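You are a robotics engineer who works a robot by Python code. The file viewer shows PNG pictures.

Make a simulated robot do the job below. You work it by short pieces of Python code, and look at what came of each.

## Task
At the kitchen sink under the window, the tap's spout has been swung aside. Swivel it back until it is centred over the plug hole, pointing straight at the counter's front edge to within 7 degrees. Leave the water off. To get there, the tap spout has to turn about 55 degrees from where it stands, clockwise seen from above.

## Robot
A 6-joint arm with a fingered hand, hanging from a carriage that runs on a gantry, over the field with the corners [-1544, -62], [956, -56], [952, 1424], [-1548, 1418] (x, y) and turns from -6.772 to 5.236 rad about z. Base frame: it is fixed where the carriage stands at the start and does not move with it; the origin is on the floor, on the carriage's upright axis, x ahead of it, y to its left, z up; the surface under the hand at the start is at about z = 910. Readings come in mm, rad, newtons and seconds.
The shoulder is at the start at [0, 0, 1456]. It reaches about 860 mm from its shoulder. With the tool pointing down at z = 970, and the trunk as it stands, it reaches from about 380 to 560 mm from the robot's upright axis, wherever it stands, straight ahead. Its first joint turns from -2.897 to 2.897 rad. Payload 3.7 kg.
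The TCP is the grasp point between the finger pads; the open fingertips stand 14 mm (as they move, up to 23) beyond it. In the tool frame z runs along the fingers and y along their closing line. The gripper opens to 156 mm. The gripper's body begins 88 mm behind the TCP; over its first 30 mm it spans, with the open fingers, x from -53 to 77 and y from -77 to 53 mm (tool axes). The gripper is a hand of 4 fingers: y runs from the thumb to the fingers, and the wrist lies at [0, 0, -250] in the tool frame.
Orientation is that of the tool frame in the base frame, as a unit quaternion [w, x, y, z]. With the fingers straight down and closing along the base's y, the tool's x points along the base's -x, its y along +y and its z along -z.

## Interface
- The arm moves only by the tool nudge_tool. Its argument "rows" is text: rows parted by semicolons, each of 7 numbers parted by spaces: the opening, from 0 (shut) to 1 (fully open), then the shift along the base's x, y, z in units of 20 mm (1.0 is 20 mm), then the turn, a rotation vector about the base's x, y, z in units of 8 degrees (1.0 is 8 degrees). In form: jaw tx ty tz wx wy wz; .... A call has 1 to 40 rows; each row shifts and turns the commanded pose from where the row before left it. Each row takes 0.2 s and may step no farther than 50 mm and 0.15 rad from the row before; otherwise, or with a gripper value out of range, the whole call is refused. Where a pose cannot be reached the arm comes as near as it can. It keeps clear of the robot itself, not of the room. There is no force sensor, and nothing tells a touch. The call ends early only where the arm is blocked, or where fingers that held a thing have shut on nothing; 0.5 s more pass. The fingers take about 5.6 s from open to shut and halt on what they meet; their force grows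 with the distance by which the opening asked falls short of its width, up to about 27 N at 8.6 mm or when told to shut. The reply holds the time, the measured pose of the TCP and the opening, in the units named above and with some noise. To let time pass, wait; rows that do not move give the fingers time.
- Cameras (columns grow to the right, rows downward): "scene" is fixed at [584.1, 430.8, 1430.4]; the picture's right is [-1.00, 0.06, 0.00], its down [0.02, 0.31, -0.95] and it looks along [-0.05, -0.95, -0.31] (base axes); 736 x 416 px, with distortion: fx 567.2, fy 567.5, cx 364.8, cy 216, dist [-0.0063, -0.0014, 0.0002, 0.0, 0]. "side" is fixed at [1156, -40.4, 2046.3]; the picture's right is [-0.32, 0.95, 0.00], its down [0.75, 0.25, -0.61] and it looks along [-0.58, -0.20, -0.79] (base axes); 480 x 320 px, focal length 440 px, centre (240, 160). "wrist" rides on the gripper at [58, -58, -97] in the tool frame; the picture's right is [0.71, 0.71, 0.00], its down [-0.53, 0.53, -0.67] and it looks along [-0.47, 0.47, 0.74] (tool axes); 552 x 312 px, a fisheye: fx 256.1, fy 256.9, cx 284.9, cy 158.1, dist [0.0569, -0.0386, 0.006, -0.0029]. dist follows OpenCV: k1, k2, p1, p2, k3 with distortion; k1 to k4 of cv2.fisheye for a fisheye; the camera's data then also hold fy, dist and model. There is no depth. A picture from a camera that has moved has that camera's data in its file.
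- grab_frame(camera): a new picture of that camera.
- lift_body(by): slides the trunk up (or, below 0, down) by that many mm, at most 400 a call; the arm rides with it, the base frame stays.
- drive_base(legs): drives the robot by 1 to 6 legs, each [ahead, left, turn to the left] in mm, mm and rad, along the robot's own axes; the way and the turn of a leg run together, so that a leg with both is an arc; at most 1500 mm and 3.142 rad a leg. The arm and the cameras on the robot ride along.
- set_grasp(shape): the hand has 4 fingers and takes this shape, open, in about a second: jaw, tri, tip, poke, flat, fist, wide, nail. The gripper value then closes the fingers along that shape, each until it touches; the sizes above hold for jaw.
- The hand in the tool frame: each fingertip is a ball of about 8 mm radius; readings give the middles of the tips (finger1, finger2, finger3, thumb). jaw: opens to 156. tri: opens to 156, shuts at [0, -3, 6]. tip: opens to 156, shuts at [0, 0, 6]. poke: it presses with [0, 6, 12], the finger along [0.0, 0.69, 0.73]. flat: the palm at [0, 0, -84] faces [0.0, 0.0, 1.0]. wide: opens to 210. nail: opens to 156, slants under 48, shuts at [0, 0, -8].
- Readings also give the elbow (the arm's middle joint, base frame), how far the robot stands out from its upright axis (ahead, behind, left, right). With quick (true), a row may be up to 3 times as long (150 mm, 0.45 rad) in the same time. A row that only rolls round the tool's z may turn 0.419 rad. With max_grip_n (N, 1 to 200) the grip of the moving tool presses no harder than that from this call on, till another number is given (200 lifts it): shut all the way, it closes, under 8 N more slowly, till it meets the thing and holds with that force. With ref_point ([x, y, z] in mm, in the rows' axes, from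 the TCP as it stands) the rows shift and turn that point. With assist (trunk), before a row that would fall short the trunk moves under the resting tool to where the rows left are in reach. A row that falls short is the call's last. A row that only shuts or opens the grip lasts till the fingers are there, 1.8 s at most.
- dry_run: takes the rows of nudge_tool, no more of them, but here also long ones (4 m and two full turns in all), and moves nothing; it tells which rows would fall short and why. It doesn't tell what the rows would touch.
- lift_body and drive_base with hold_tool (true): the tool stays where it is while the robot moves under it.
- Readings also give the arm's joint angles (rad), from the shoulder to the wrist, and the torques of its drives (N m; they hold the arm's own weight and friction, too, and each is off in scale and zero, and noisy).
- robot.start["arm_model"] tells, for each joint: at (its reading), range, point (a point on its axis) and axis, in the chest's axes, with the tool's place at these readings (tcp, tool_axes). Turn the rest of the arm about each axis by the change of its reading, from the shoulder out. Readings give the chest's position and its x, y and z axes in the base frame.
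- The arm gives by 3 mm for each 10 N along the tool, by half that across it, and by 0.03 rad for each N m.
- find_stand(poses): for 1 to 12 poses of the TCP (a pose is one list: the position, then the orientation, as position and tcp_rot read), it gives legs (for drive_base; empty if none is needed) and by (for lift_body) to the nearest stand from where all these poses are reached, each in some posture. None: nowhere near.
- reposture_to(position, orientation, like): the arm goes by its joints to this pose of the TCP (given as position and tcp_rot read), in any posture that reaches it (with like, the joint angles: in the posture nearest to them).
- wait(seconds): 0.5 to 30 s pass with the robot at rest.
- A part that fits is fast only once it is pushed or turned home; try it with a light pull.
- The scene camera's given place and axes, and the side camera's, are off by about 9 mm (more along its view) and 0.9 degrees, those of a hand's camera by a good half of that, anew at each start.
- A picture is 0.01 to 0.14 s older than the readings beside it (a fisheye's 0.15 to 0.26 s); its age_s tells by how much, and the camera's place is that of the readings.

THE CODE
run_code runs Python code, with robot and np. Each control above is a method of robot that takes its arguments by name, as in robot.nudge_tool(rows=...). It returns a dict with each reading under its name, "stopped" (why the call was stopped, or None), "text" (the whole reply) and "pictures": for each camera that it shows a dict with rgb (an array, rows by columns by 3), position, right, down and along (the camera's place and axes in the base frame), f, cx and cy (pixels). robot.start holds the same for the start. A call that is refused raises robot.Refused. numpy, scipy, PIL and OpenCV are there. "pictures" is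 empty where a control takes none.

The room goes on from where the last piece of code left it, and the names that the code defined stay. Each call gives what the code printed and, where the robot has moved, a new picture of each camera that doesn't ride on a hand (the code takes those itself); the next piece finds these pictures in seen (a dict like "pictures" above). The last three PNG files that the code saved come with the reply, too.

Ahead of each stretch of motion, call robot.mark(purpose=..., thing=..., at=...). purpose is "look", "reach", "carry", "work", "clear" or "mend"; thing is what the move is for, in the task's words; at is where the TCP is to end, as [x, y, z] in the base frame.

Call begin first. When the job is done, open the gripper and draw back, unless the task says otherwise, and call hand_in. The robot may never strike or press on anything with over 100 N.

Request:
begin()

```text
The code runs in /workdir/runs/start0.
time: 0.0
position: [390.6, -200.6, 989.5]
tcp_rot: [0.0, 0.0, 1.0, 0.0]
gripper_width: 156.0
shape: jaw
fingertips: [[85.4, -0.3, 5.8], [-0.2, 86.4, 5.6], [-86.3, 0.0, 6.6], [0.1, -86.1, 5.7]]
joint angles: [0.475, 0.456, 0.0, 1.52, 0.0, -1.976, -2.046]
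joint torques: [1.29, 14.05, 0.13, 4.93, -0.13, -0.16, 0.04]
elbow: [161.6, -83.4, 1168.0]
trunk travel left (down, up): [-522.0, 157.0]
robot x, y, heading: [-0.3, 2.7, 0.002]
stands out: [485.0, 94.0, 94.0, 296.0]
chest position: [0.5, 0.6, 1456.2]
chest axes: [[1.0, 0.0, 0.0], [0.0, 1.0, 0.0], [0.0, 0.0, 1.0]]
at 0 s; pictures: scene, side
```

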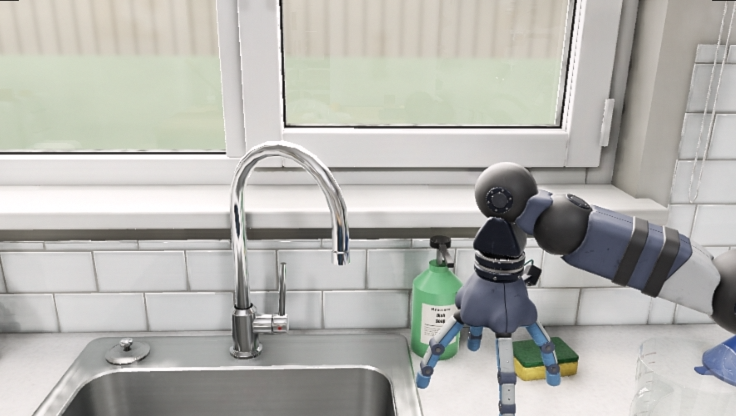

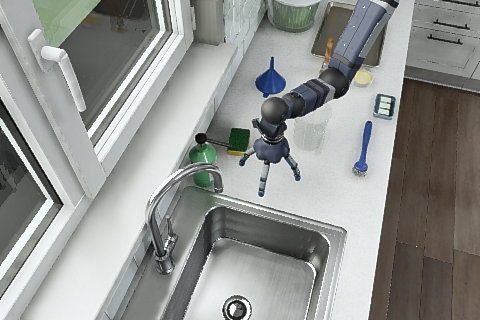

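```python
from PIL import Image
import cv2
s=robot.start
for k,v in s.items():
    if k not in('pictures','text'): print(k,v)
for k,p in s['pictures'].items():
    print(k,{a:b for a,b in p.items() if a!='rgb'})
w=robot.grab_frame(camera='wrist')
print(w.keys())
pw=w['pictures']['wrist']
print({a:b for a,b in pw.items() if a!='rgb'})
def up(p,name,box=None,k=3):
    im=Image.fromarray(p['rgb'])
    if box: im=im.crop(box)
    im=im.resize((im.width*k,im.height*k),Image.BICUBIC); im.save(name)
up(s['pictures']['scene'],'a.png',(180,120,420,416),4)
up(s['pictures']['side'],'b.png',(110,120,370,320),5)
up(pw,'c.png',None,2)
```

```text
stopped None
time 0.0
position [390.6, -200.6, 989.5]
tcp_rot [0.0, 0.0, 1.0, 0.0]
gripper_width 156.0
shape jaw
fingertips [[85.4, -0.3, 5.8], [-0.2, 86.4, 5.6], [-86.3, 0.0, 6.6], [0.1, -86.1, 5.7]]
joint angles [0.475, 0.456, 0.0, 1.52, 0.0, -1.976, -2.046]
joint torques [1.29, 14.05, 0.13, 4.93, -0.13, -0.16, 0.04]
elbow [161.6, -83.4, 1168.0]
trunk travel left (down, up) [-522.0, 157.0]
robot x, y, heading [-0.3, 2.7, 0.002]
stands out [485.0, 94.0, 94.0, 296.0]
chest position [0.5, 0.6, 1456.2]
chest axes [[1.0, 0.0, 0.0], [0.0, 1.0, 0.0], [0.0, 0.0, 1.0]]
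arm_model {'at': [0.47508, 0.45483, 0.0, 1.52088, -0.00087, -1.97571, -2.04518], 'range': [[-2.86234, 2.86234], [-1.15192, 2.16421], [0.0, 0.0], [0.03491, 2.56563], [-1.46608, 1.46608], [-2.00713, 2.00713], [-3.00197, 3.00197]], 'point': [[0.0, 0.0, 98.4], [0.0, 0.0, 0.0], [39.8, -20.5, -91.5], [160.6, -82.6, -289.5], [330.2, -169.9, -245.9], [390.0, -200.6, -217.1], [390.0, -200.6, -287.1]], 'axis': [[0.0, 0.0, -1.0], [-0.4575, -0.8892, 0.0], [0.0, 0.0, 0.0], [-0.4575, -0.8892, 0.0], [0.3502, -0.1802, -0.9192], [-0.4568, -0.8896, 0.0003], [-0.0002, -0.0003, -1.0]], 'slides': [False, False, False, False, False, False, False], 'tcp': [390.0, -200.6, -467.5], 'tool_axes': [[-1.0, 0.0001, 0.0002], [0.0001, 1.0, -0.0003], [-0.0002, -0.0003, -1.0]]}
scene {'position': array([ 584.1,  430.8, 1430.4]), 'right': array([-0.9984,  0.0564,  0.    ]), 'down': array([ 0.0177,  0.3141, -0.9492]), 'along': array([-0.0535, -0.9477, -0.3146]), 'f': 567.2, 'cx': 364.8, 'cy': 216.0, 'fy': 567.5, 'dist': array([-0.0063, -0.0014,  0.0002,  0.    ,  0.    ]), 'model': 'radial', 'age_s': 0.077}
wrist {'position': array([ 332.5, -259.3, 1085.3]), 'right': array([-7.072e-01,  7.071e-01, -2.000e-04]), 'down': array([0.527 , 0.5272, 0.6666]), 'along': array([ 0.4714,  0.4713, -0.7454]), 'f': 256.1, 'cx': 284.9, 'cy': 158.1, 'fy': 256.9, 'dist': array([ 0.0569, -0.0386,  0.006 , -0.0029]), 'model': 'fisheye', 'age_s': 0.156}
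side {'position': array([1156. ,  -40.4, 2046.3]), 'right': array([-0.3196,  0.9476,  0.    ]), 'down': array([ 0.748 ,  0.2523, -0.6139]), 'along': array([-0.5817, -0.1962, -0.7894]), 'f': 439.6, 'cx': 240.0, 'cy': 160.0, 'age_s': 0.089}
dict_keys(['stopped', 'text', 'taken', 'pictures'])
{'position': array([ 332.5, -259.3, 1085.3]), 'right': array([-7.072e-01,  7.071e-01, -2.000e-04]), 'down': array([0.527 , 0.5272, 0.6666]), 'along': array([ 0.4714,  0.4713, -0.7454]), 'f': 256.1, 'cx': 284.9, 'cy': 158.1, 'fy': 256.9, 'dist': array([ 0.0569, -0.0386,  0.006 , -0.0029]), 'model': 'fisheye', 'age_s': 0.156}
at 0 s; pictures: a.png, b.png, c.png
```

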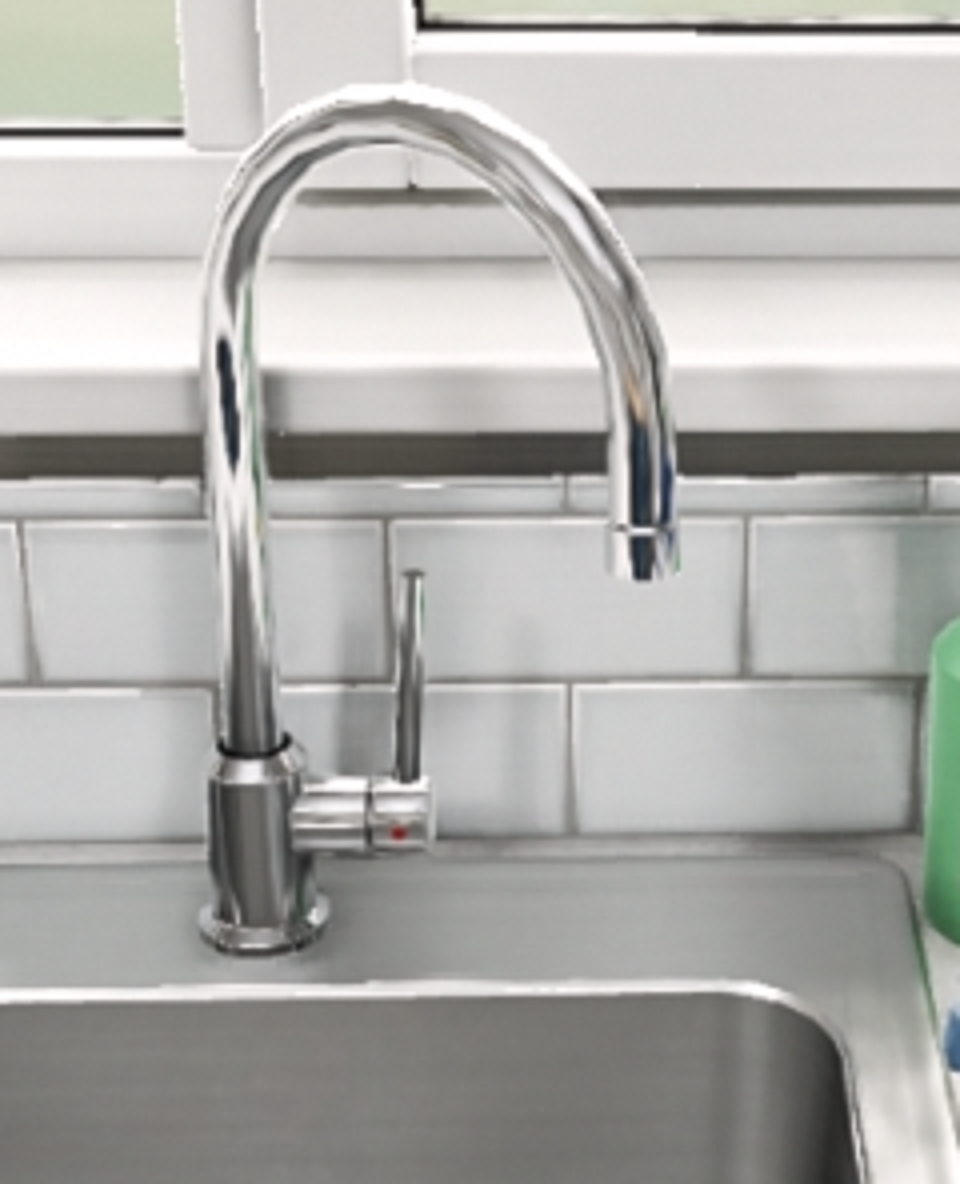

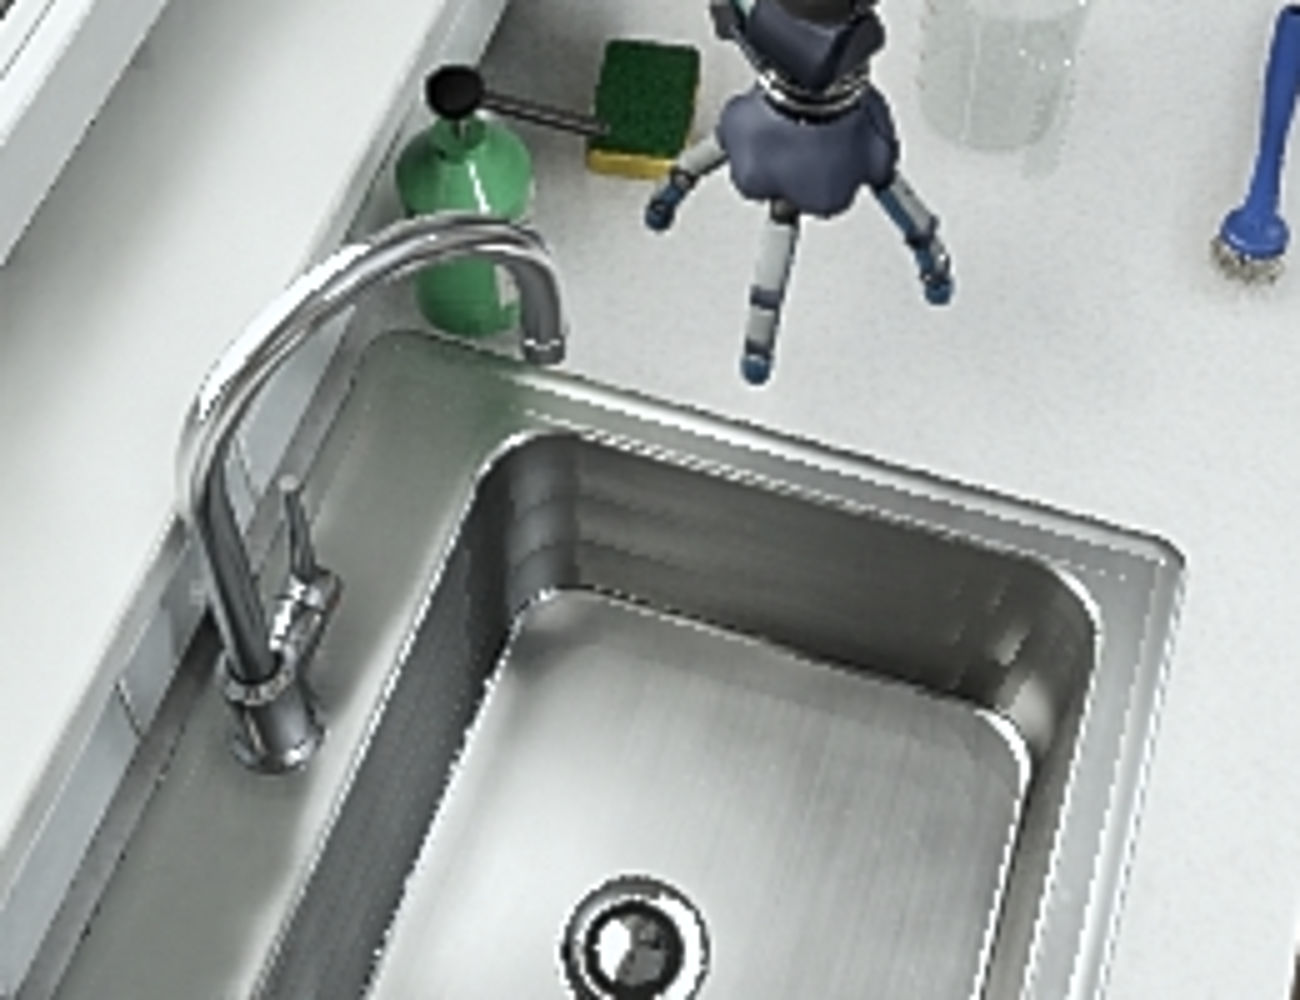

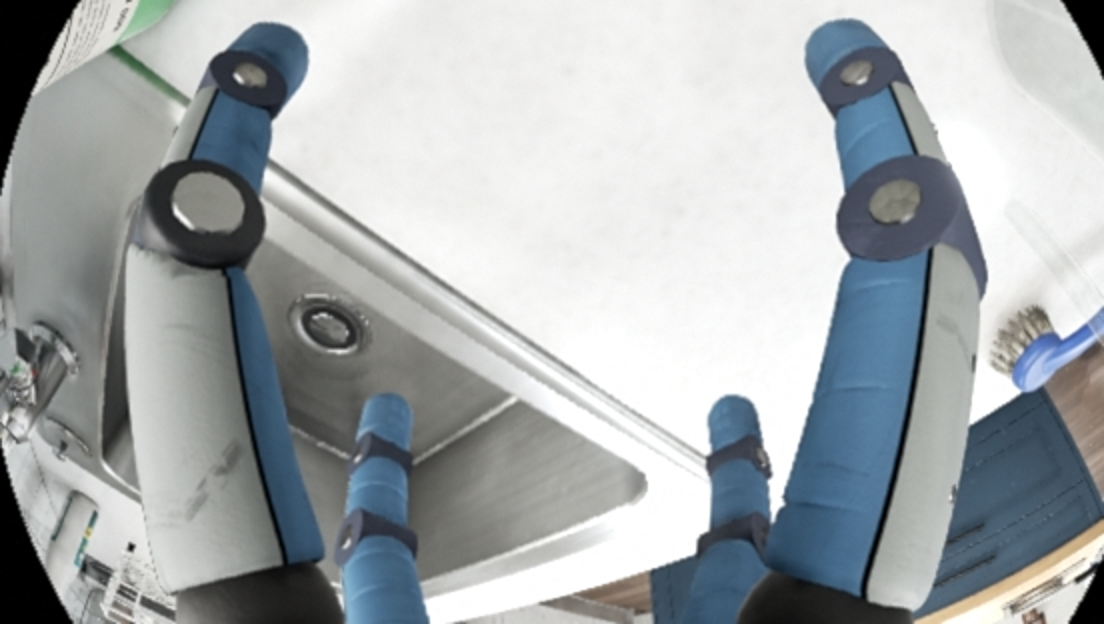

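```python
from scipy.spatial.transform import Rotation as Rot
def ray(p,uv):
    u,v=uv
    K=np.array([[p['f'],0,p['cx']],[0,p.get('fy',p['f']),p['cy']],[0,0,1.]])
    pt=np.array([[[u,v]]],float)
    if p.get('model')=='fisheye': x,y=cv2.fisheye.undistortPoints(pt,K,np.array(p['dist'],float))[0,0]
    elif 'dist' in p: x,y=cv2.undistortPoints(pt,K,np.array(p['dist'],float))[0,0]
    else: x,y=(u-p['cx'])/p['f'],(v-p['cy'])/p['f']
    d=x*np.array(p['right'])+y*np.array(p['down'])+np.array(p['along'])
    return np.array(p['position'],float),d/np.linalg.norm(d)
def proj(p,X):
    X=np.atleast_2d(np.array(X,float))-p['position']
    c=np.stack([X@p['right'],X@p['down'],X@p['along']],1)
    fy=p.get('fy',p['f'])
    if p.get('model')=='fisheye':
        r=np.hypot(c[:,0],c[:,1]);th=np.arctan2(r,c[:,2]);k=p['dist']
        td=th*(1+k[0]*th**2+k[1]*th**4+k[2]*th**6+k[3]*th**8)
        return np.stack([p['cx']+p['f']*td*c[:,0]/r,p['cy']+fy*td*c[:,1]/r],1)
    x,y=c[:,0]/c[:,2],c[:,1]/c[:,2]
    if 'dist' in p:
        k=p['dist'];r2=x*x+y*y;g=1+k[0]*r2+k[1]*r2**2
        x,y=x*g+2*k[2]*x*y+k[3]*(r2+2*x*x),y*g+k[2]*(r2+2*y*y)+2*k[3]*x*y
    return np.stack([p['cx']+p['f']*x,p['cy']+fy*y],1)
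def tri(*rs):
    A=np.zeros((3,3));b=np.zeros(3)
    for o,d in rs:
        M=np.eye(3)-np.outer(d,d);A+=M;b+=M@o
    X=np.linalg.solve(A,b)
    return X.round(1),[round(float(np.linalg.norm(np.cross(X-o,d))),1) for o,d in rs]
def onz(p,uv,z):
    o,d=ray(p,uv);return (o+d*(z-o[2])/d[2]).round(1)
sc=s['pictures']['scene'];sd=s['pictures']['side']
F={'base':((245.3,351.5),(165.1,267.1)),'tip':((340.7,263.2),(218.5,190.5)),'lever':((282.5,262.8),(167.3,216.3)),'collar':((243,305.8),(160.3,253.1))}
for k,(a,b) in F.items(): print(k,tri(ray(sc,a),ray(sd,b)))
R0=np.diag([-1,1,-1.])
tips=np.array(s['position'])+np.array(s['fingertips'])@R0.T
print(tips);print(proj(sc,tips));print(proj(sd,tips));print(proj(pw,tips))
print('plug',tri(ray(sd,(236.7,309.2)),ray(pw,(164,162))))
def mark(p,pts,name,box=None,k=3):
    im=Image.fromarray(p['rgb'])
    if box is None: box=(0,0,im.width,im.height)
    im=im.crop(box); im=np.array(im.resize((im.width*k,im.height*k),Image.BICUBIC))
    for u,v in proj(p,pts):
        cv2.circle(im,(int((u+.5-box[0])*k),int((v+.5-box[1])*k)),3,(255,0,0),-1)
    Image.fromarray(im).save(name)
mark(sc,tips,'a.png',(380,250,620,416),5)
mark(sd,tips,'b.png',(220,110,330,210),8)
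up(sd,'c.png',None,3)
```

```text
base (array([ 738.6, -397.6,  920.7]), [4.0, 4.0])
tip (array([ 579.5, -292.3, 1120.1]), [3.6, 3.6])
lever (array([ 669.5, -399.6, 1077.6]), [3.0, 3.0])
collar (array([ 737.3, -399.5, 1003.5]), [4.4, 4.4])
[[ 305.2 -200.9  983.7]
 [ 390.8 -114.2  983.9]
 [ 476.9 -200.6  982.9]
 [ 390.5 -286.7  983.8]]
[[547.2334253  381.88511516]
 [502.55260148 427.71540768]
 [419.15224763 386.99292522]
 [469.08083434 349.22256241]]
[[278.58394725 152.09090113]
 [299.12950071 180.72893416]
 [262.65342547 196.26640522]
 [243.71512742 165.78496961]]
[[428.60416111  36.0528818 ]
 [372.29899423 214.69208757]
 [198.79627453 213.38771138]
 [141.423966    35.23251145]]
plug (array([ 729.3, -197.9,  736.3]), [3.0, 3.0])
at 0 s; pictures: a.png, b.png, c.png
```

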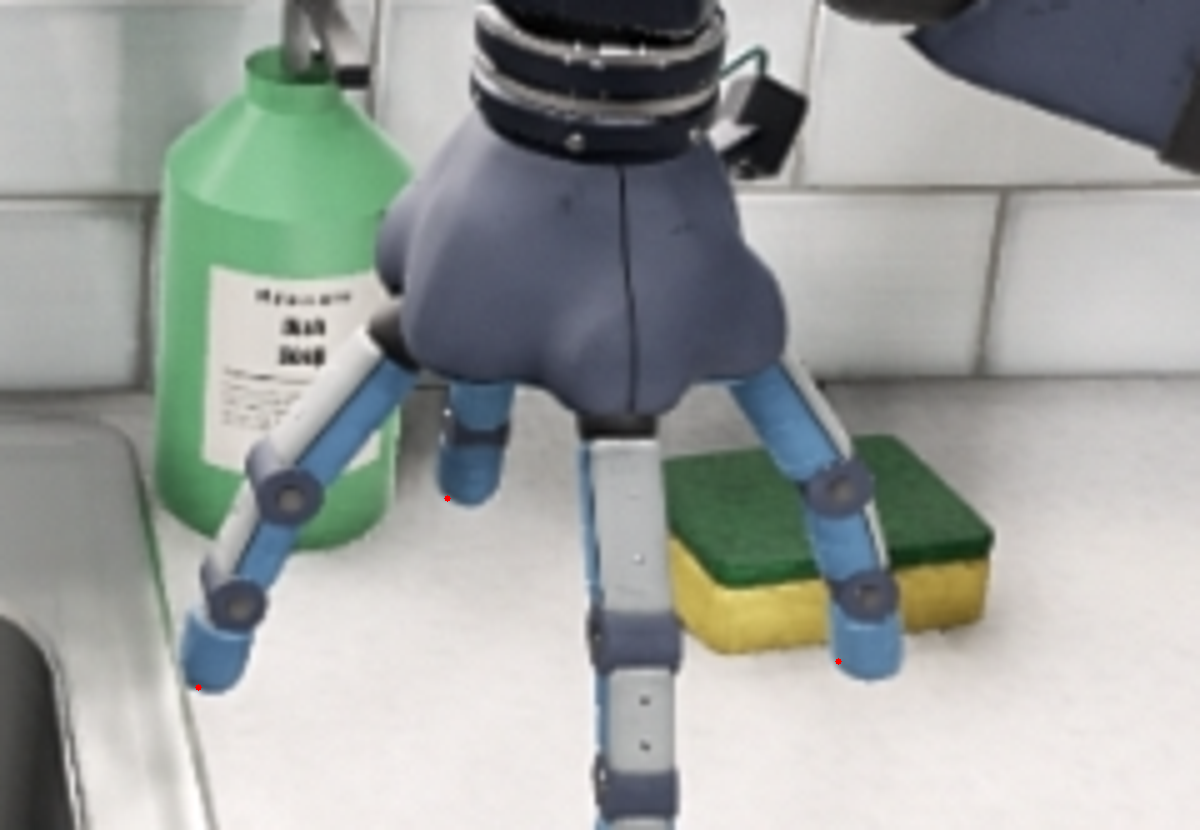

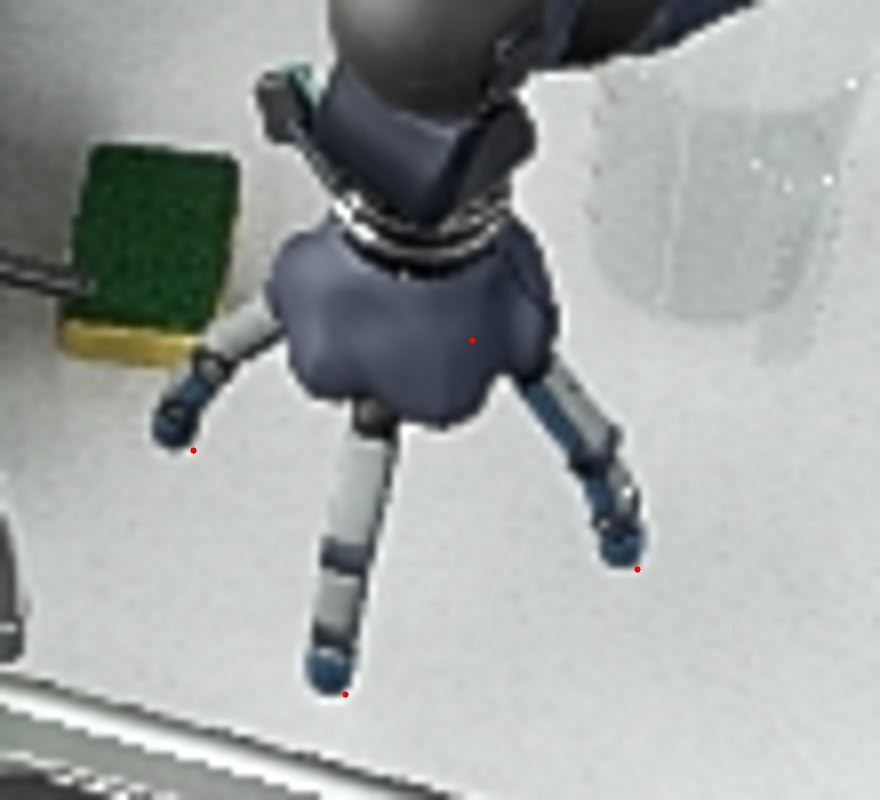

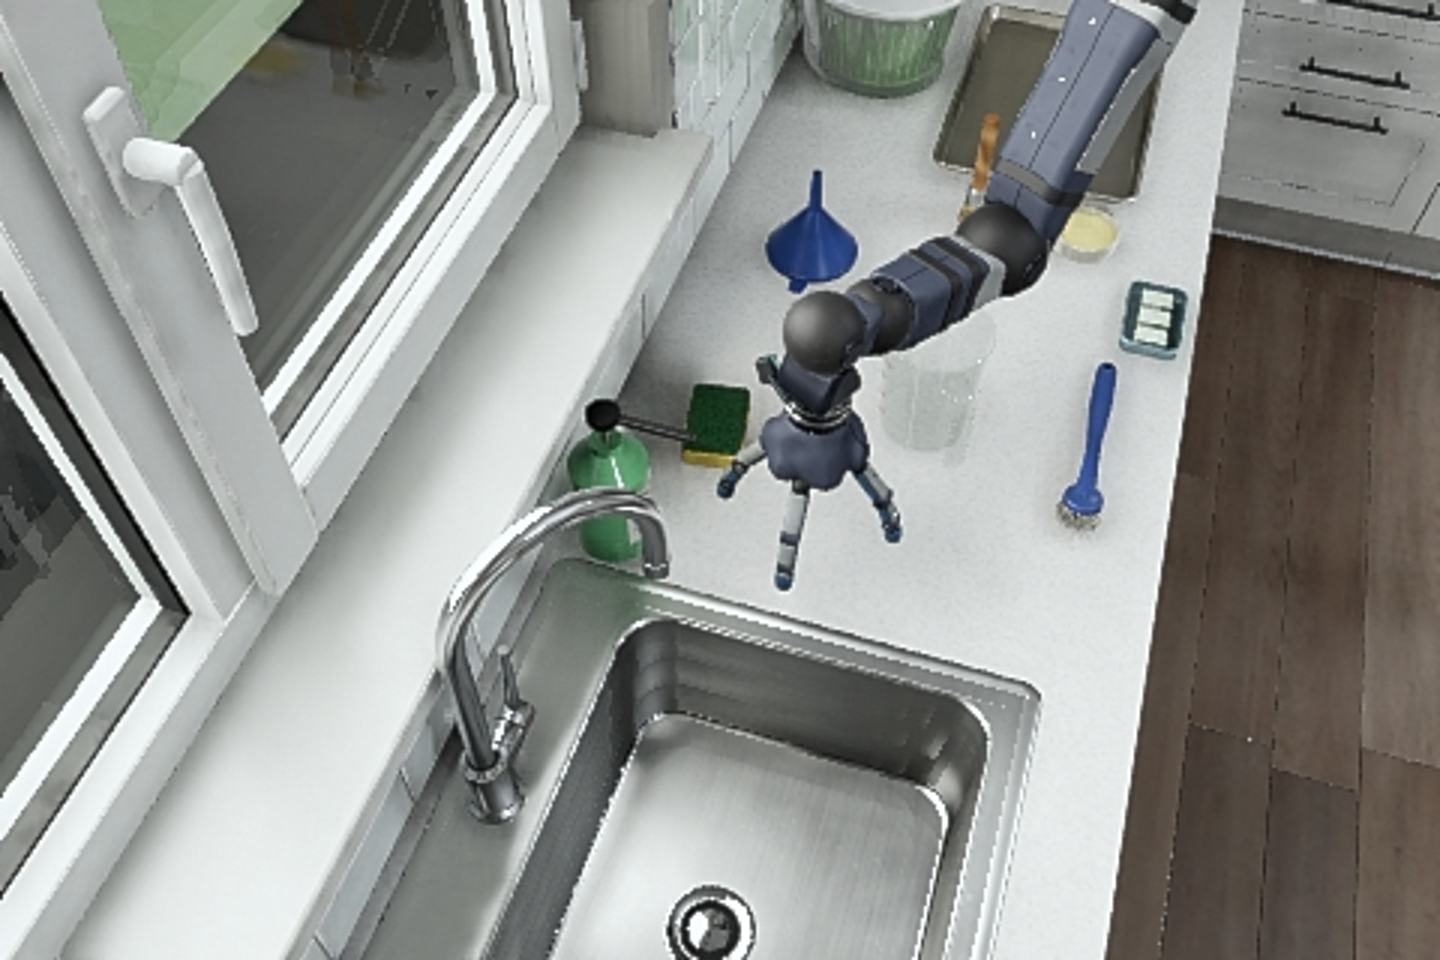

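```python
from scipy.optimize import least_squares
def avg(cam,n=8):
    ps=[robot.grab_frame(camera=cam)['pictures'][cam] for _ in range(n)]
    p=dict(ps[-1]);p['rgb']=np.mean([q['rgb'] for q in ps],0).astype(np.uint8);return p
sc0=avg('scene');sd0=avg('side')
def adj(p,x):
    q=dict(p);R=Rot.from_rotvec(x[3:6]).as_matrix()
    q['position']=np.array(p['position'])+x[:3]
    for k in('right','down','along'):q[k]=R@np.array(p[k])
    return q
known_sc=[(tips[2],(422.3,382.3)),(tips[0],(552.9,379.5)),(tips[3],(473.5,345.1)),((390.5,-200.6,1239.5),(506,191))]
known_sd=[(tips[3],(241.4,163.0)),(tips[2],(260.6,193.5)),(tips[1],(297.1,177.7)),((390.5,-200.6,1239.5),(274.5,109.6))]
def res(x):
    a=adj(sc,x[:6]);b=adj(sd,x[6:12]);r=[]
    r+=list(x[:3]/6)+list(x[3:6]/0.009)+list(x[6:9]/6)+list(x[9:12]/0.009)
    for X,uv in known_sc:r+=list((proj(a,X)[0]-uv)/0.9)
    for X,uv in known_sd:r+=list((proj(b,X)[0]-uv)/0.6)
    P={'base':[x[12],x[13],x[14]],'collar':[x[12],x[13],x[15]],'tip':x[16:19],'lever':x[19:22]}
    for k,(u1,u2) in F.items():
        r+=list((proj(a,P[k])[0]-u1)/0.9)+list((proj(b,P[k])[0]-u2)/0.7)
    r.append((x[14]-917)/5)
    return np.array(r)
x0=np.r_[np.zeros(12),738,-398,920,1003,580,-292,1120,670,-400,1078]
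o=least_squares(res,x0,x_scale=np.r_[[5]*3,[.01]*3,[5]*3,[.01]*3,[5]*10]);xc=o.x
print(xc.round(3),o.cost)
A=adj(sc0,xc[:6]);B=adj(sd0,xc[6:12])
ax=xc[12:14];tp=xc[16:19];d=tp[:2]-ax;print('reach',np.linalg.norm(d),'heading',np.degrees(np.arctan2(d[1],d[0])))
# counter front edge in side
g=sd0['rgb'].astype(float).mean(2);E=[]
for v in range(85,318,6):
    u0=int(403+(v-85)*(369-403)/(318-85));seg=g[v,u0-8:u0+9];dd=-np.diff(seg);i=dd.argmax()
    w_=dd[max(i-1,0):i+2].clip(0);u=u0-8+.5+(np.arange(max(i-1,0),max(i-1,0)+len(w_))*w_).sum()/w_.sum()
    E.append(onz(B,(u,v),910))
E=np.array(E);c=np.polyfit(E[:,0],E[:,1],1);print('edge',c,np.degrees(np.arctan(c[0])),np.std(E[:,1]-np.polyval(c,E[:,0])))
print('plug',tri(ray(B,(236.7,309.2)),ray(pw,(164,162))))
print('pump',tri(ray(A,(440,240)),ray(B,(200.5,137.5))),'nozzle',tri(ray(A,(450,264)),ray(B,(230.5,145.5))))
print('jug bottom',onz(B,(309,137),910),'jug top',tri(ray(A,(690,362)),ray(B,(314,114))))
up(sc0,'a.png',(400,200,736,416),4);up(sd0,'b.png',(130,140,240,280),8)
```

```text
[-5.970000e-01 -3.990000e+00 -9.053000e+00  4.000000e-03  8.000000e-03
  1.300000e-02 -2.662000e+00 -1.006000e+00 -7.382000e+00  1.000000e-03
 -4.000000e-03 -1.000000e-02  7.402560e+02 -3.924470e+02  9.132050e+02
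  9.966900e+02  5.836500e+02 -2.851410e+02  1.114717e+03  6.731500e+02
 -3.923400e+02  1.070986e+03] 8.712434542704855
reach 189.84210964375936 heading 145.58137101480835
edge [8.63772453e-04 1.53079347e+02] 0.04949050372890006 0.34870027223046607
plug (array([ 732.9, -195.3,  732.7]), [5.0, 5.0])
pump (array([ 428.1, -394.9, 1105.6]), [0.2, 0.2]) nozzle (array([ 428.5, -306.4, 1103.4]), [0.3, 0.3])
jug bottom [ 160.9 -121.1  910. ] jug top (array([ 189. , -116.3, 1058.3]), [4.8, 4.8])
at 0 s; pictures: a.png, b.png
```

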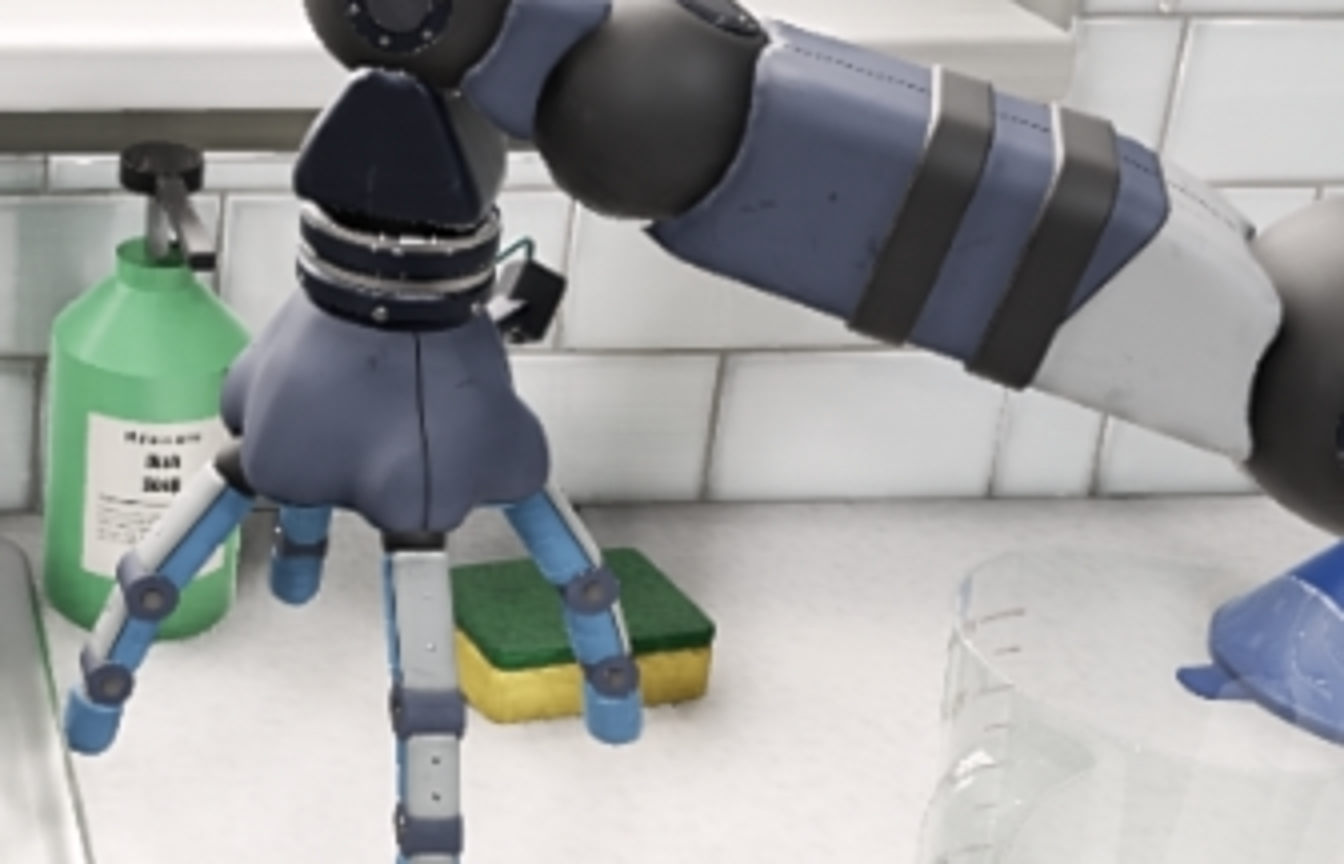

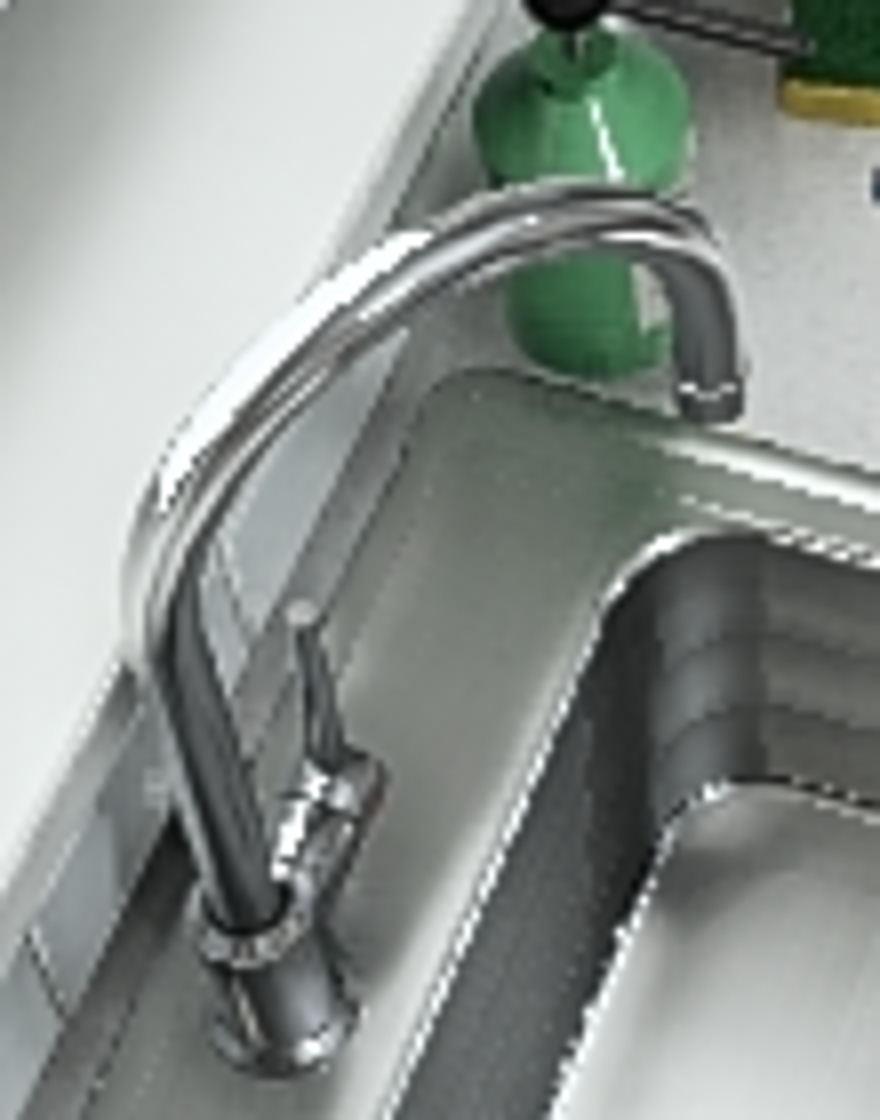

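```python
h0=np.arctan2(d[1],d[0])
def onplane(p,uv,h):
    o,dd=ray(p,uv);n=np.array([-np.sin(h),np.cos(h),0]);t=(np.r_[ax,0]-o)@n/(dd@n);X=o+t*dd
    return np.array([(X[:2]-ax)@[np.cos(h),np.sin(h)],X[2]])
for q in [(238,560),(228,330),(258,205),(315,135),(385,112),(450,125),(520,172),(600,275),(640,400),(643,525)]:
    print(onplane(A,(q[0]/4+179.5,q[1]/4+119.5),h0).round(1))
def spout(h,zc=1180,Rr=95,n=13):
    P=[(0,z) for z in np.linspace(1000,zc,6)]+[(Rr+Rr*np.cos(t),zc+Rr*np.sin(t)) for t in np.linspace(np.pi,0,n)]+[(2*Rr,z) for z in np.linspace(zc,1114,4)]
    return np.array([[ax[0]+r*np.cos(h),ax[1]+r*np.sin(h),z] for r,z in P])
mark(A,spout(h0),'a.png',(180,120,420,416),4);mark(B,spout(h0),'b.png',(130,140,240,280),8)
M=s['arm_model']
def fk(q,full=False):
    R=np.eye(3);t=np.zeros(3);pts=[]
    for i in range(7):
        a=np.array(M['axis'][i]);p=np.array(M['point'][i]);pts.append(R@p+t)
        if np.linalg.norm(a)<.5:continue
        Ri=Rot.from_rotvec(a*(q[i]-M['at'][i])).as_matrix();t=t+R@(p-Ri@p);R=R@Ri
    out=(R@np.array(M['tcp'])+t,R@np.array(M['tool_axes']).T)
    return out+(np.array(pts),) if full else out
lo,hi=np.array(M['range']).T;J=[0,1,3,4,5,6]
def ik(P,R,base,q0):
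    Rb=Rot.from_euler('z',base[2]).as_matrix();Pl=Rb.T@(P-np.array([base[0],base[1],1456]));Rl=Rb.T@R
    def f(x):
        q=np.zeros(7);q[J]=x;p,r=fk(q);return np.r_[(p-Pl)/200,Rot.from_matrix(r@Rl.T).as_rotvec()]
    o=least_squares(f,np.clip(np.array(q0)[J],lo[J]+1e-4,hi[J]-1e-4),bounds=(lo[J],hi[J]));q=np.zeros(7);q[J]=o.x;return q,np.linalg.norm(o.fun)
def toolR(head,pitch):
    return Rot.from_euler('z',head).as_matrix()@Rot.from_euler('y',-(np.pi/2-pitch)).as_matrix()@R0
def gpose(h,pitch,back=0,zc=1180,Rr=95):
    r=Rr+(Rr+back)*np.cos(pitch);z=zc+(Rr+back)*np.sin(pitch)
    return np.array([ax[0]+r*np.cos(h),ax[1]+r*np.sin(h),z]),toolR(h-np.pi,pitch)
for pit in (30,40):
  for base in [(230,170,0),(280,220,0),(320,250,0)]:
    q=np.array([1,.5,0,1.5,0,-1.2,-2]);print(pit,base)
    for h,b in [(h0,60),(h0,-3),(np.radians(118),-3),(np.pi/2,-3),(np.pi/2,100)]:
        q,e=ik(*gpose(h,np.radians(pit),b),base,q);print('  ',q.round(2),round(e,3))
```

```text
[-3.0000e-01  1.0767e+03]
[   2.5 1170.4]
[  21.6 1221. ]
[  51.  1250.3]
[  83.6 1262.3]
[ 112.  1261.2]
[ 141.2 1248.8]
[ 173.3 1218.3]
[ 188.9 1177.8]
[ 189.9 1133.4]
30 (230, 170, 0)
   [ 0.95  0.58  0.    2.16  1.13 -1.9  -2.86] 0.0
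   [ 0.85  0.67  0.    1.91  1.31 -1.75 -3.  ] 0.094
   [ 0.4   0.65  0.    1.83  1.47 -0.99 -2.65] 0.04
   [ 0.19  1.2   0.    0.48  1.44 -0.54 -1.69] 0.0
   [ 0.05  1.45  0.    0.03  1.47 -0.53 -1.47] 0.15
30 (280, 220, 0)
   [ 1.11  0.66  0.    2.04  1.2  -2.01 -3.  ] 0.049
   [ 1.    0.73  0.    1.84  1.24 -1.83 -3.  ] 0.169
   [ 0.58  0.64  0.    1.88  1.47 -1.14 -2.76] 0.012
   [ 0.31  1.03  0.    0.88  1.47 -0.58 -1.96] 0.035
   [ 0.15  0.79  0.    1.4   1.47 -0.44 -2.15] 0.346
30 (320, 250, 0)
   [ 1.19  0.69  0.    1.99  1.16 -2.01 -3.  ] 0.121
   [ 1.09  0.76  0.    1.8   1.19 -1.88 -3.  ] 0.222
   [ 0.71  0.64  0.    1.91  1.45 -1.24 -2.82] 0.0
   [ 0.39  0.93  0.    1.13  1.47 -0.63 -2.12] 0.046
   [ 0.23  0.71  0.    1.59  1.47 -0.47 -2.27] 0.333
40 (230, 170, 0)
   [ 0.96  0.71  0.    2.05  0.69 -2.01 -2.45] 0.004
   [ 0.88  0.75  0.    1.79  1.07 -1.81 -2.81] 0.0
   [ 0.46  0.74  0.    1.69  1.47 -1.1  -2.66] 0.177
   [ 0.25  1.34  0.    0.34  1.41 -0.72 -1.71] 0.0
   [ 0.13  1.57  0.    0.03  1.47 -0.72 -1.61] 0.115
40 (280, 220, 0)
   [ 1.09  0.76  0.    1.93  0.89 -2.01 -2.73] 0.048
   [ 1.02  0.83  0.    1.67  1.18 -1.88 -3.  ] 0.045
   [ 0.93  0.71  0.    1.83 -0.86 -1.73 -0.61] 0.0
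   [ 0.73  1.07  0.    1.2  -1.47 -2.01  0.52] 0.191
   [ 0.65  0.96  0.    1.59 -1.12 -2.01  0.13] 0.339
40 (320, 250, 0)
   [ 1.17  0.8   0.    1.85  1.   -2.01 -2.9 ] 0.089
   [ 1.1   0.86  0.    1.63  1.12 -1.92 -3.  ] 0.102
   [ 1.01  0.67  0.    1.87 -0.56 -1.68 -0.97] 0.0
   [ 0.8   1.03  0.    1.27 -1.47 -2.01  0.45] 0.141
   [ 0.73  0.88  0.    1.74 -1.06 -2.01 -0.01] 0.302
at 0 s; pictures: a.png, b.png
```

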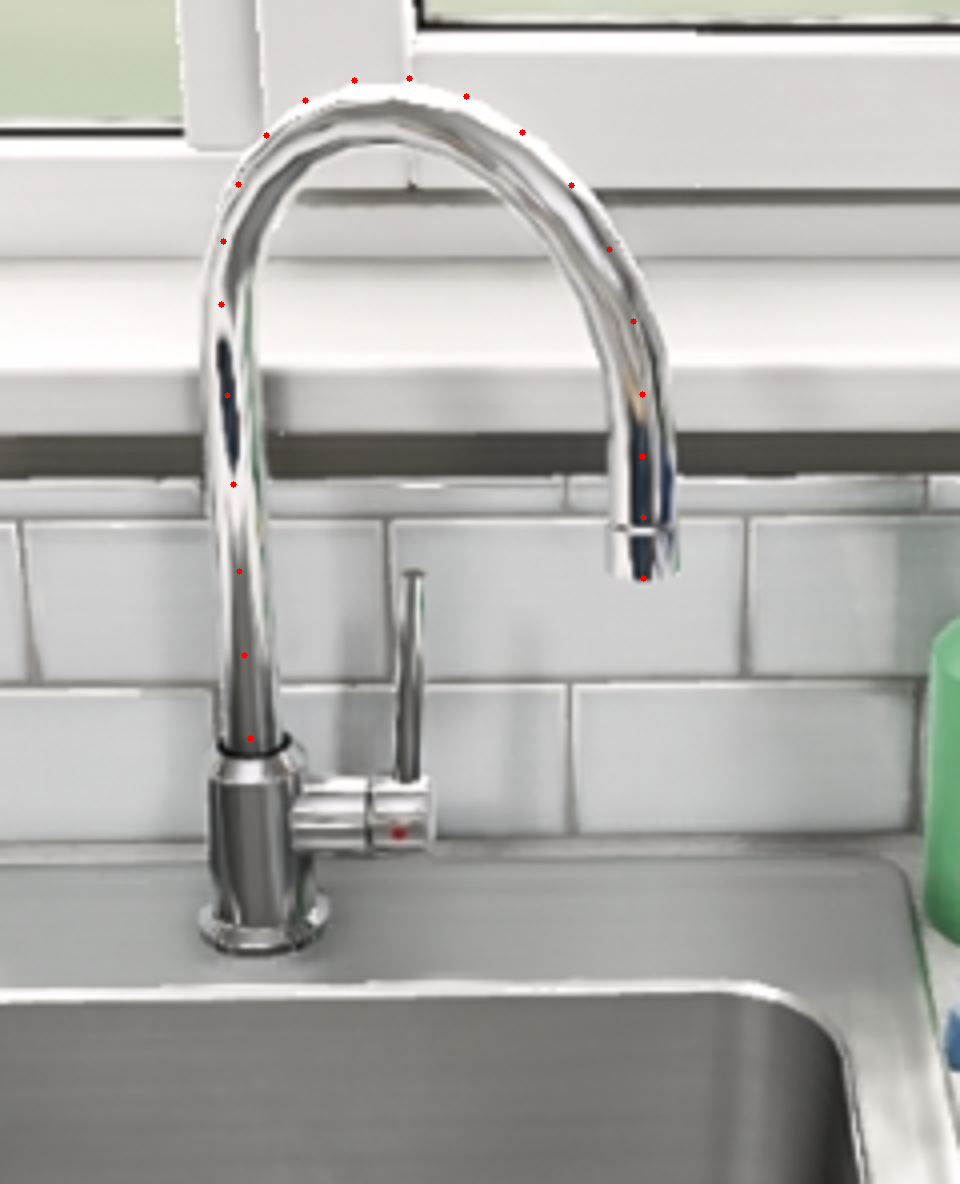

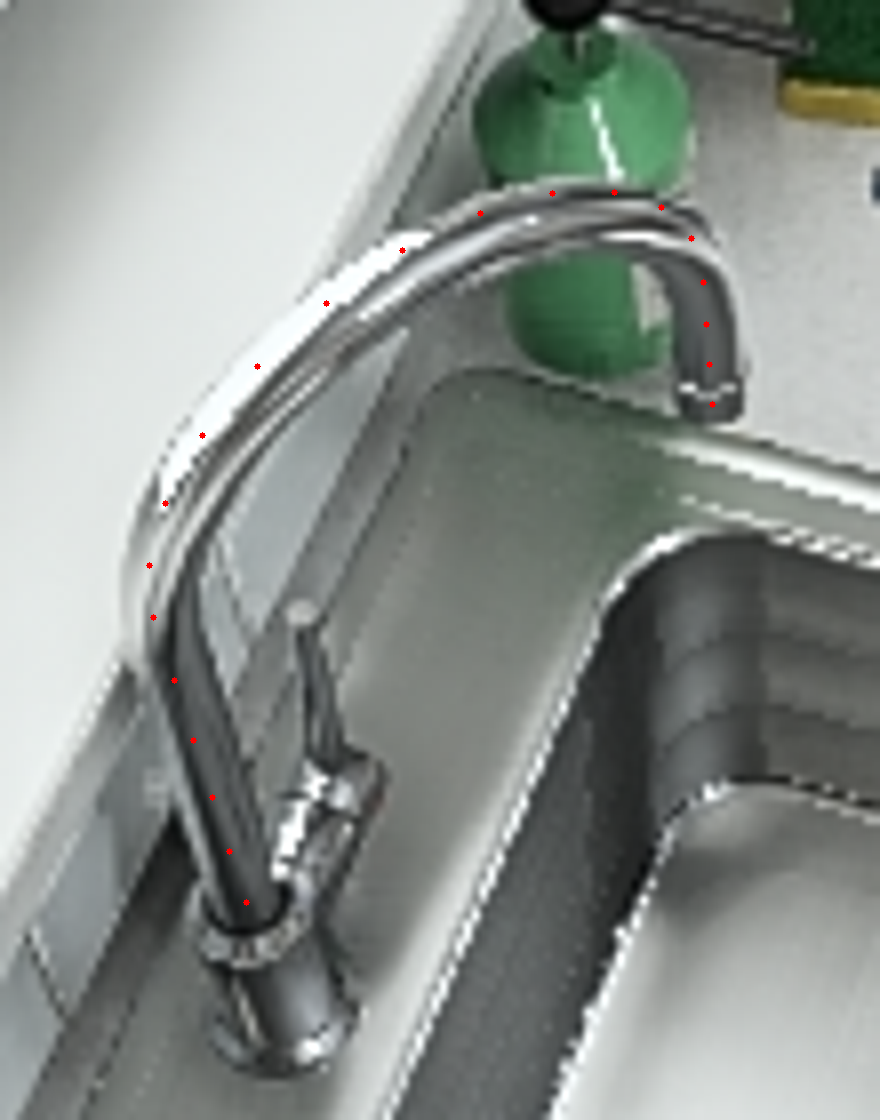

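```python
ZC=1168
for z in (1140,1200,1260,1305,1330):
    print('z',z)
    q=np.array(s['joint angles'])
    for r in (440,480,500,520,540,560,580,595):
        P=np.array([r*np.cos(-.475),r*np.sin(-.475),z-150]);q,e=ik(P,R0,(0,0,0),q)
        if e<1e-3:print('   ',r,q.round(2))
print('sash lower corner',tri(ray(A,(245.5,165)),ray(B,(91,198))))
print('glass corner L',tri(ray(A,(284,127)),ray(B,(93,146))))
print('glass corner R',tri(ray(A,(561,127)),ray(B,(172,33))))
print('sill corner',tri(ray(A,(668,210)),ray(B,(236,46))))
o_,d_=ray(B,(82,109))
for x in (660,690,720):print('handle end if x',x,(o_+d_*(x-o_[0])/d_[0]).round())
```

```text
z 1140
    440 [ 0.48  0.46  0.    1.52  0.   -1.98 -2.05]
    480 [ 0.48  0.58  0.    1.3   0.   -1.88 -2.05]
    500 [ 0.48  0.65  0.    1.17  0.   -1.82 -2.05]
    520 [ 0.48  0.73  0.    1.02  0.   -1.75 -2.05]
    540 [ 0.48  0.82  0.    0.84  0.   -1.67 -2.05]
    560 [ 0.48  0.95  0.    0.58 -0.   -1.53 -2.05]
z 1200
    520 [ 0.48  0.76  0.    1.18  0.   -1.95 -2.05]
    540 [ 0.48  0.84  0.    1.03  0.   -1.87 -2.05]
    560 [ 0.48  0.93  0.    0.85  0.   -1.78 -2.05]
    580 [ 0.47  1.06  0.    0.57  0.   -1.63 -2.05]
z 1260
    560 [ 0.48  0.97  0.    0.98  0.   -1.95 -2.05]
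    580 [ 0.48  1.07  0.    0.77  0.   -1.84 -2.05]
    595 [ 0.48  1.18  0.    0.53  0.   -1.71 -2.05]
z 1305
    580 [ 0.48  1.12  0.    0.84  0.   -1.95 -2.05]
    595 [ 0.48  1.21  0.    0.63  0.   -1.84 -2.05]
z 1330
    580 [ 0.48  1.15  0.    0.85  0.   -2.01 -2.05]
    595 [ 0.48  1.24  0.    0.66  0.   -1.9  -2.05]
sash lower corner (array([ 744.4, -532. , 1194.1]), [1.1, 1.1])
glass corner L (array([ 668.1, -550.1, 1264.9]), [14.0, 14.0])
glass corner R (array([ 191.9, -563.3, 1252.7]), [2.3, 2.3])
sill corner (array([  62.4, -411. , 1146.6]), [1.8, 1.8])
handle end if x 660 [ 660. -538. 1399.]
handle end if x 690 [ 690. -508. 1438.]
handle end if x 720 [ 720. -478. 1477.]
at 0 s; pictures: none, as the robot has not moved
```

```python
RG=105.;ZG=1262.
G=np.r_[ax+RG*np.array([np.cos(h0),np.sin(h0)]),ZG];print(G)
def show(r):
    for k in('stopped','time','position','tcp_rot','gripper_width','fingertips','joint angles','joint torques','robot x, y, heading','chest position','trunk travel left (down, up)'):print(k,r.get(k))
def Rof(r):
    q=r['tcp_rot'];return Rot.from_quat([q[1],q[2],q[3],q[0]]).as_matrix()
def rows(P0,Ra,way):
    out=[]
    for j,P,R in way:
        t=(np.array(P)-P0)/20;w=np.degrees(Rot.from_matrix(R@Ra.T).as_rotvec())/8
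        out.append(' '.join('%.4f'%v for v in[j,*t,*w]));P0=np.array(P);Ra=R
    return '; '.join(out)
robot.mark(purpose='reach',thing='tap spout',at=G.round().tolist())
r=robot.set_grasp(shape='tip');print(r['fingertips'])
r=robot.lift_body(by=155);show(r)
P0=np.array(r['position']);u=np.array([390.6,-200.6]);u/=np.linalg.norm(u)
prof=[(455,1151),(482,1168),(513,1195),(541,1228),(562,1262),(574,1292),(579,1310)]
way=[(1-0.5*(i+1)/len(prof),np.r_[u*a,z],R0) for i,(a,z) in enumerate(prof)]
rw1=rows(P0,R0,way);print(robot.dry_run(rows=rw1)['text'])
S=spout(h0,ZC,n=60)
for j,P,R in way:print(P.round(),[round(float(np.linalg.norm(S-(P+R@np.array(f)),axis=1).min()-20)) for f in r['fingertips']])
```

```text
[ 653.63869275 -333.09684971 1262.        ]
[[111.8, 0.5, -8.8], [-0.2, 86.4, 5.6], [-112.6, 0.5, -9.9], [0.1, -86.1, 5.7]]
stopped None
time 3.4
position [389.1, -200.7, 1142.9]
tcp_rot [0.0, 0.0, 1.0, 0.0]
gripper_width 155.6
fingertips [[114.7, 0.0, -10.6], [-0.2, 86.4, 5.6], [-114.8, -0.4, -10.3], [0.1, -86.1, 5.7]]
joint angles [0.475, 0.456, 0.0, 1.518, 0.0, -1.972, -2.046]
joint torques [1.16, 14.64, 0.56, 4.92, -0.13, -0.21, 0.08]
robot x, y, heading [-0.3, 2.7, 0.002]
chest position [0.1, -0.9, 1610.9]
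trunk travel left (down, up) [-677.0, 2.0]
every row is in reach
fingertips at the last pose, as now bent (base frame): [[401.0, -265.0, 1321.0], [516.0, -179.0, 1304.0], [631.0, -265.0, 1321.0], [516.0, -351.0, 1304.0]]
[ 405. -208. 1151.] [284, 222, 80, 159]
[ 429. -220. 1168.] [257, 196, 56, 136]
[ 456. -234. 1195.] [229, 168, 36, 113]
[ 481. -247. 1228.] [208, 146, 30, 98]
[ 500. -257. 1262.] [198, 137, 37, 94]
[ 511. -262. 1292.] [198, 140, 52, 99]
[ 515. -265. 1310.] [202, 145, 64, 105]
at 3 s; pictures: scene, side
```

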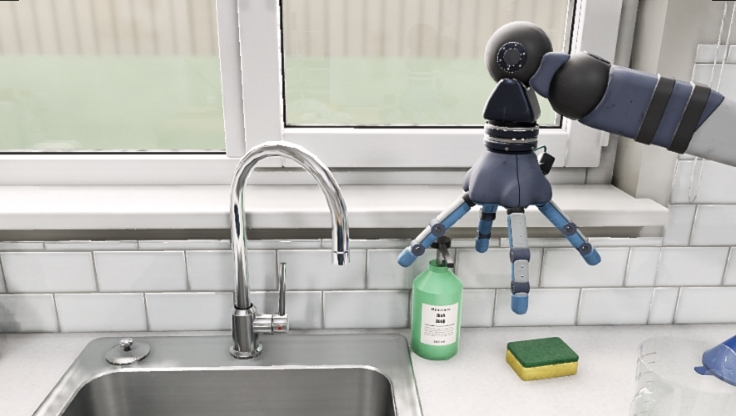

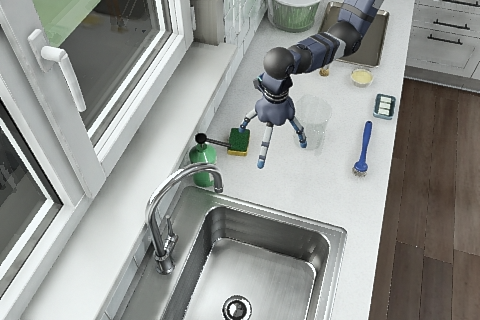

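```python
r1=r;sc1=avg('scene');sd1=avg('side')
r=robot.nudge_tool(rows=rw1);show(r);r2=r
sc2=avg('scene');sd2=avg('side');w2=avg('wrist',3)
def tipsW(r):return np.array(r['position'])+np.array(r['fingertips'])@Rof(r).T
mark(adj(sc2,xc[:6]),np.r_[tipsW(r),spout(h0,ZC)],'a.png',(180,0,560,300),3)
mark(adj(sd2,xc[6:12]),np.r_[tipsW(r),spout(h0,ZC)],'b.png',(120,40,300,230),5)
mark(w2,np.r_[tipsW(r),spout(h0,ZC)],'c.png',None,2)
```

```text
stopped None
time 5.3
position [515.6, -262.9, 1310.3]
tcp_rot [-0.001, 0.0, 1.0, 0.0]
gripper_width 82.1
fingertips [[114.7, 0.0, -10.6], [-0.1, 48.0, 6.8], [-114.8, -0.4, -10.3], [-0.2, -50.6, 6.4]]
joint angles [0.473, 1.119, 0.0, 0.833, -0.002, -1.951, -2.044]
joint torques [1.46, 20.52, 0.27, 4.98, -0.09, -0.07, 0.02]
robot x, y, heading [-0.3, 2.7, 0.002]
chest position [0.1, -0.9, 1610.9]
trunk travel left (down, up) [-677.0, 2.0]
at 5 s; pictures: scene, side, a.png, b.png, c.png
```

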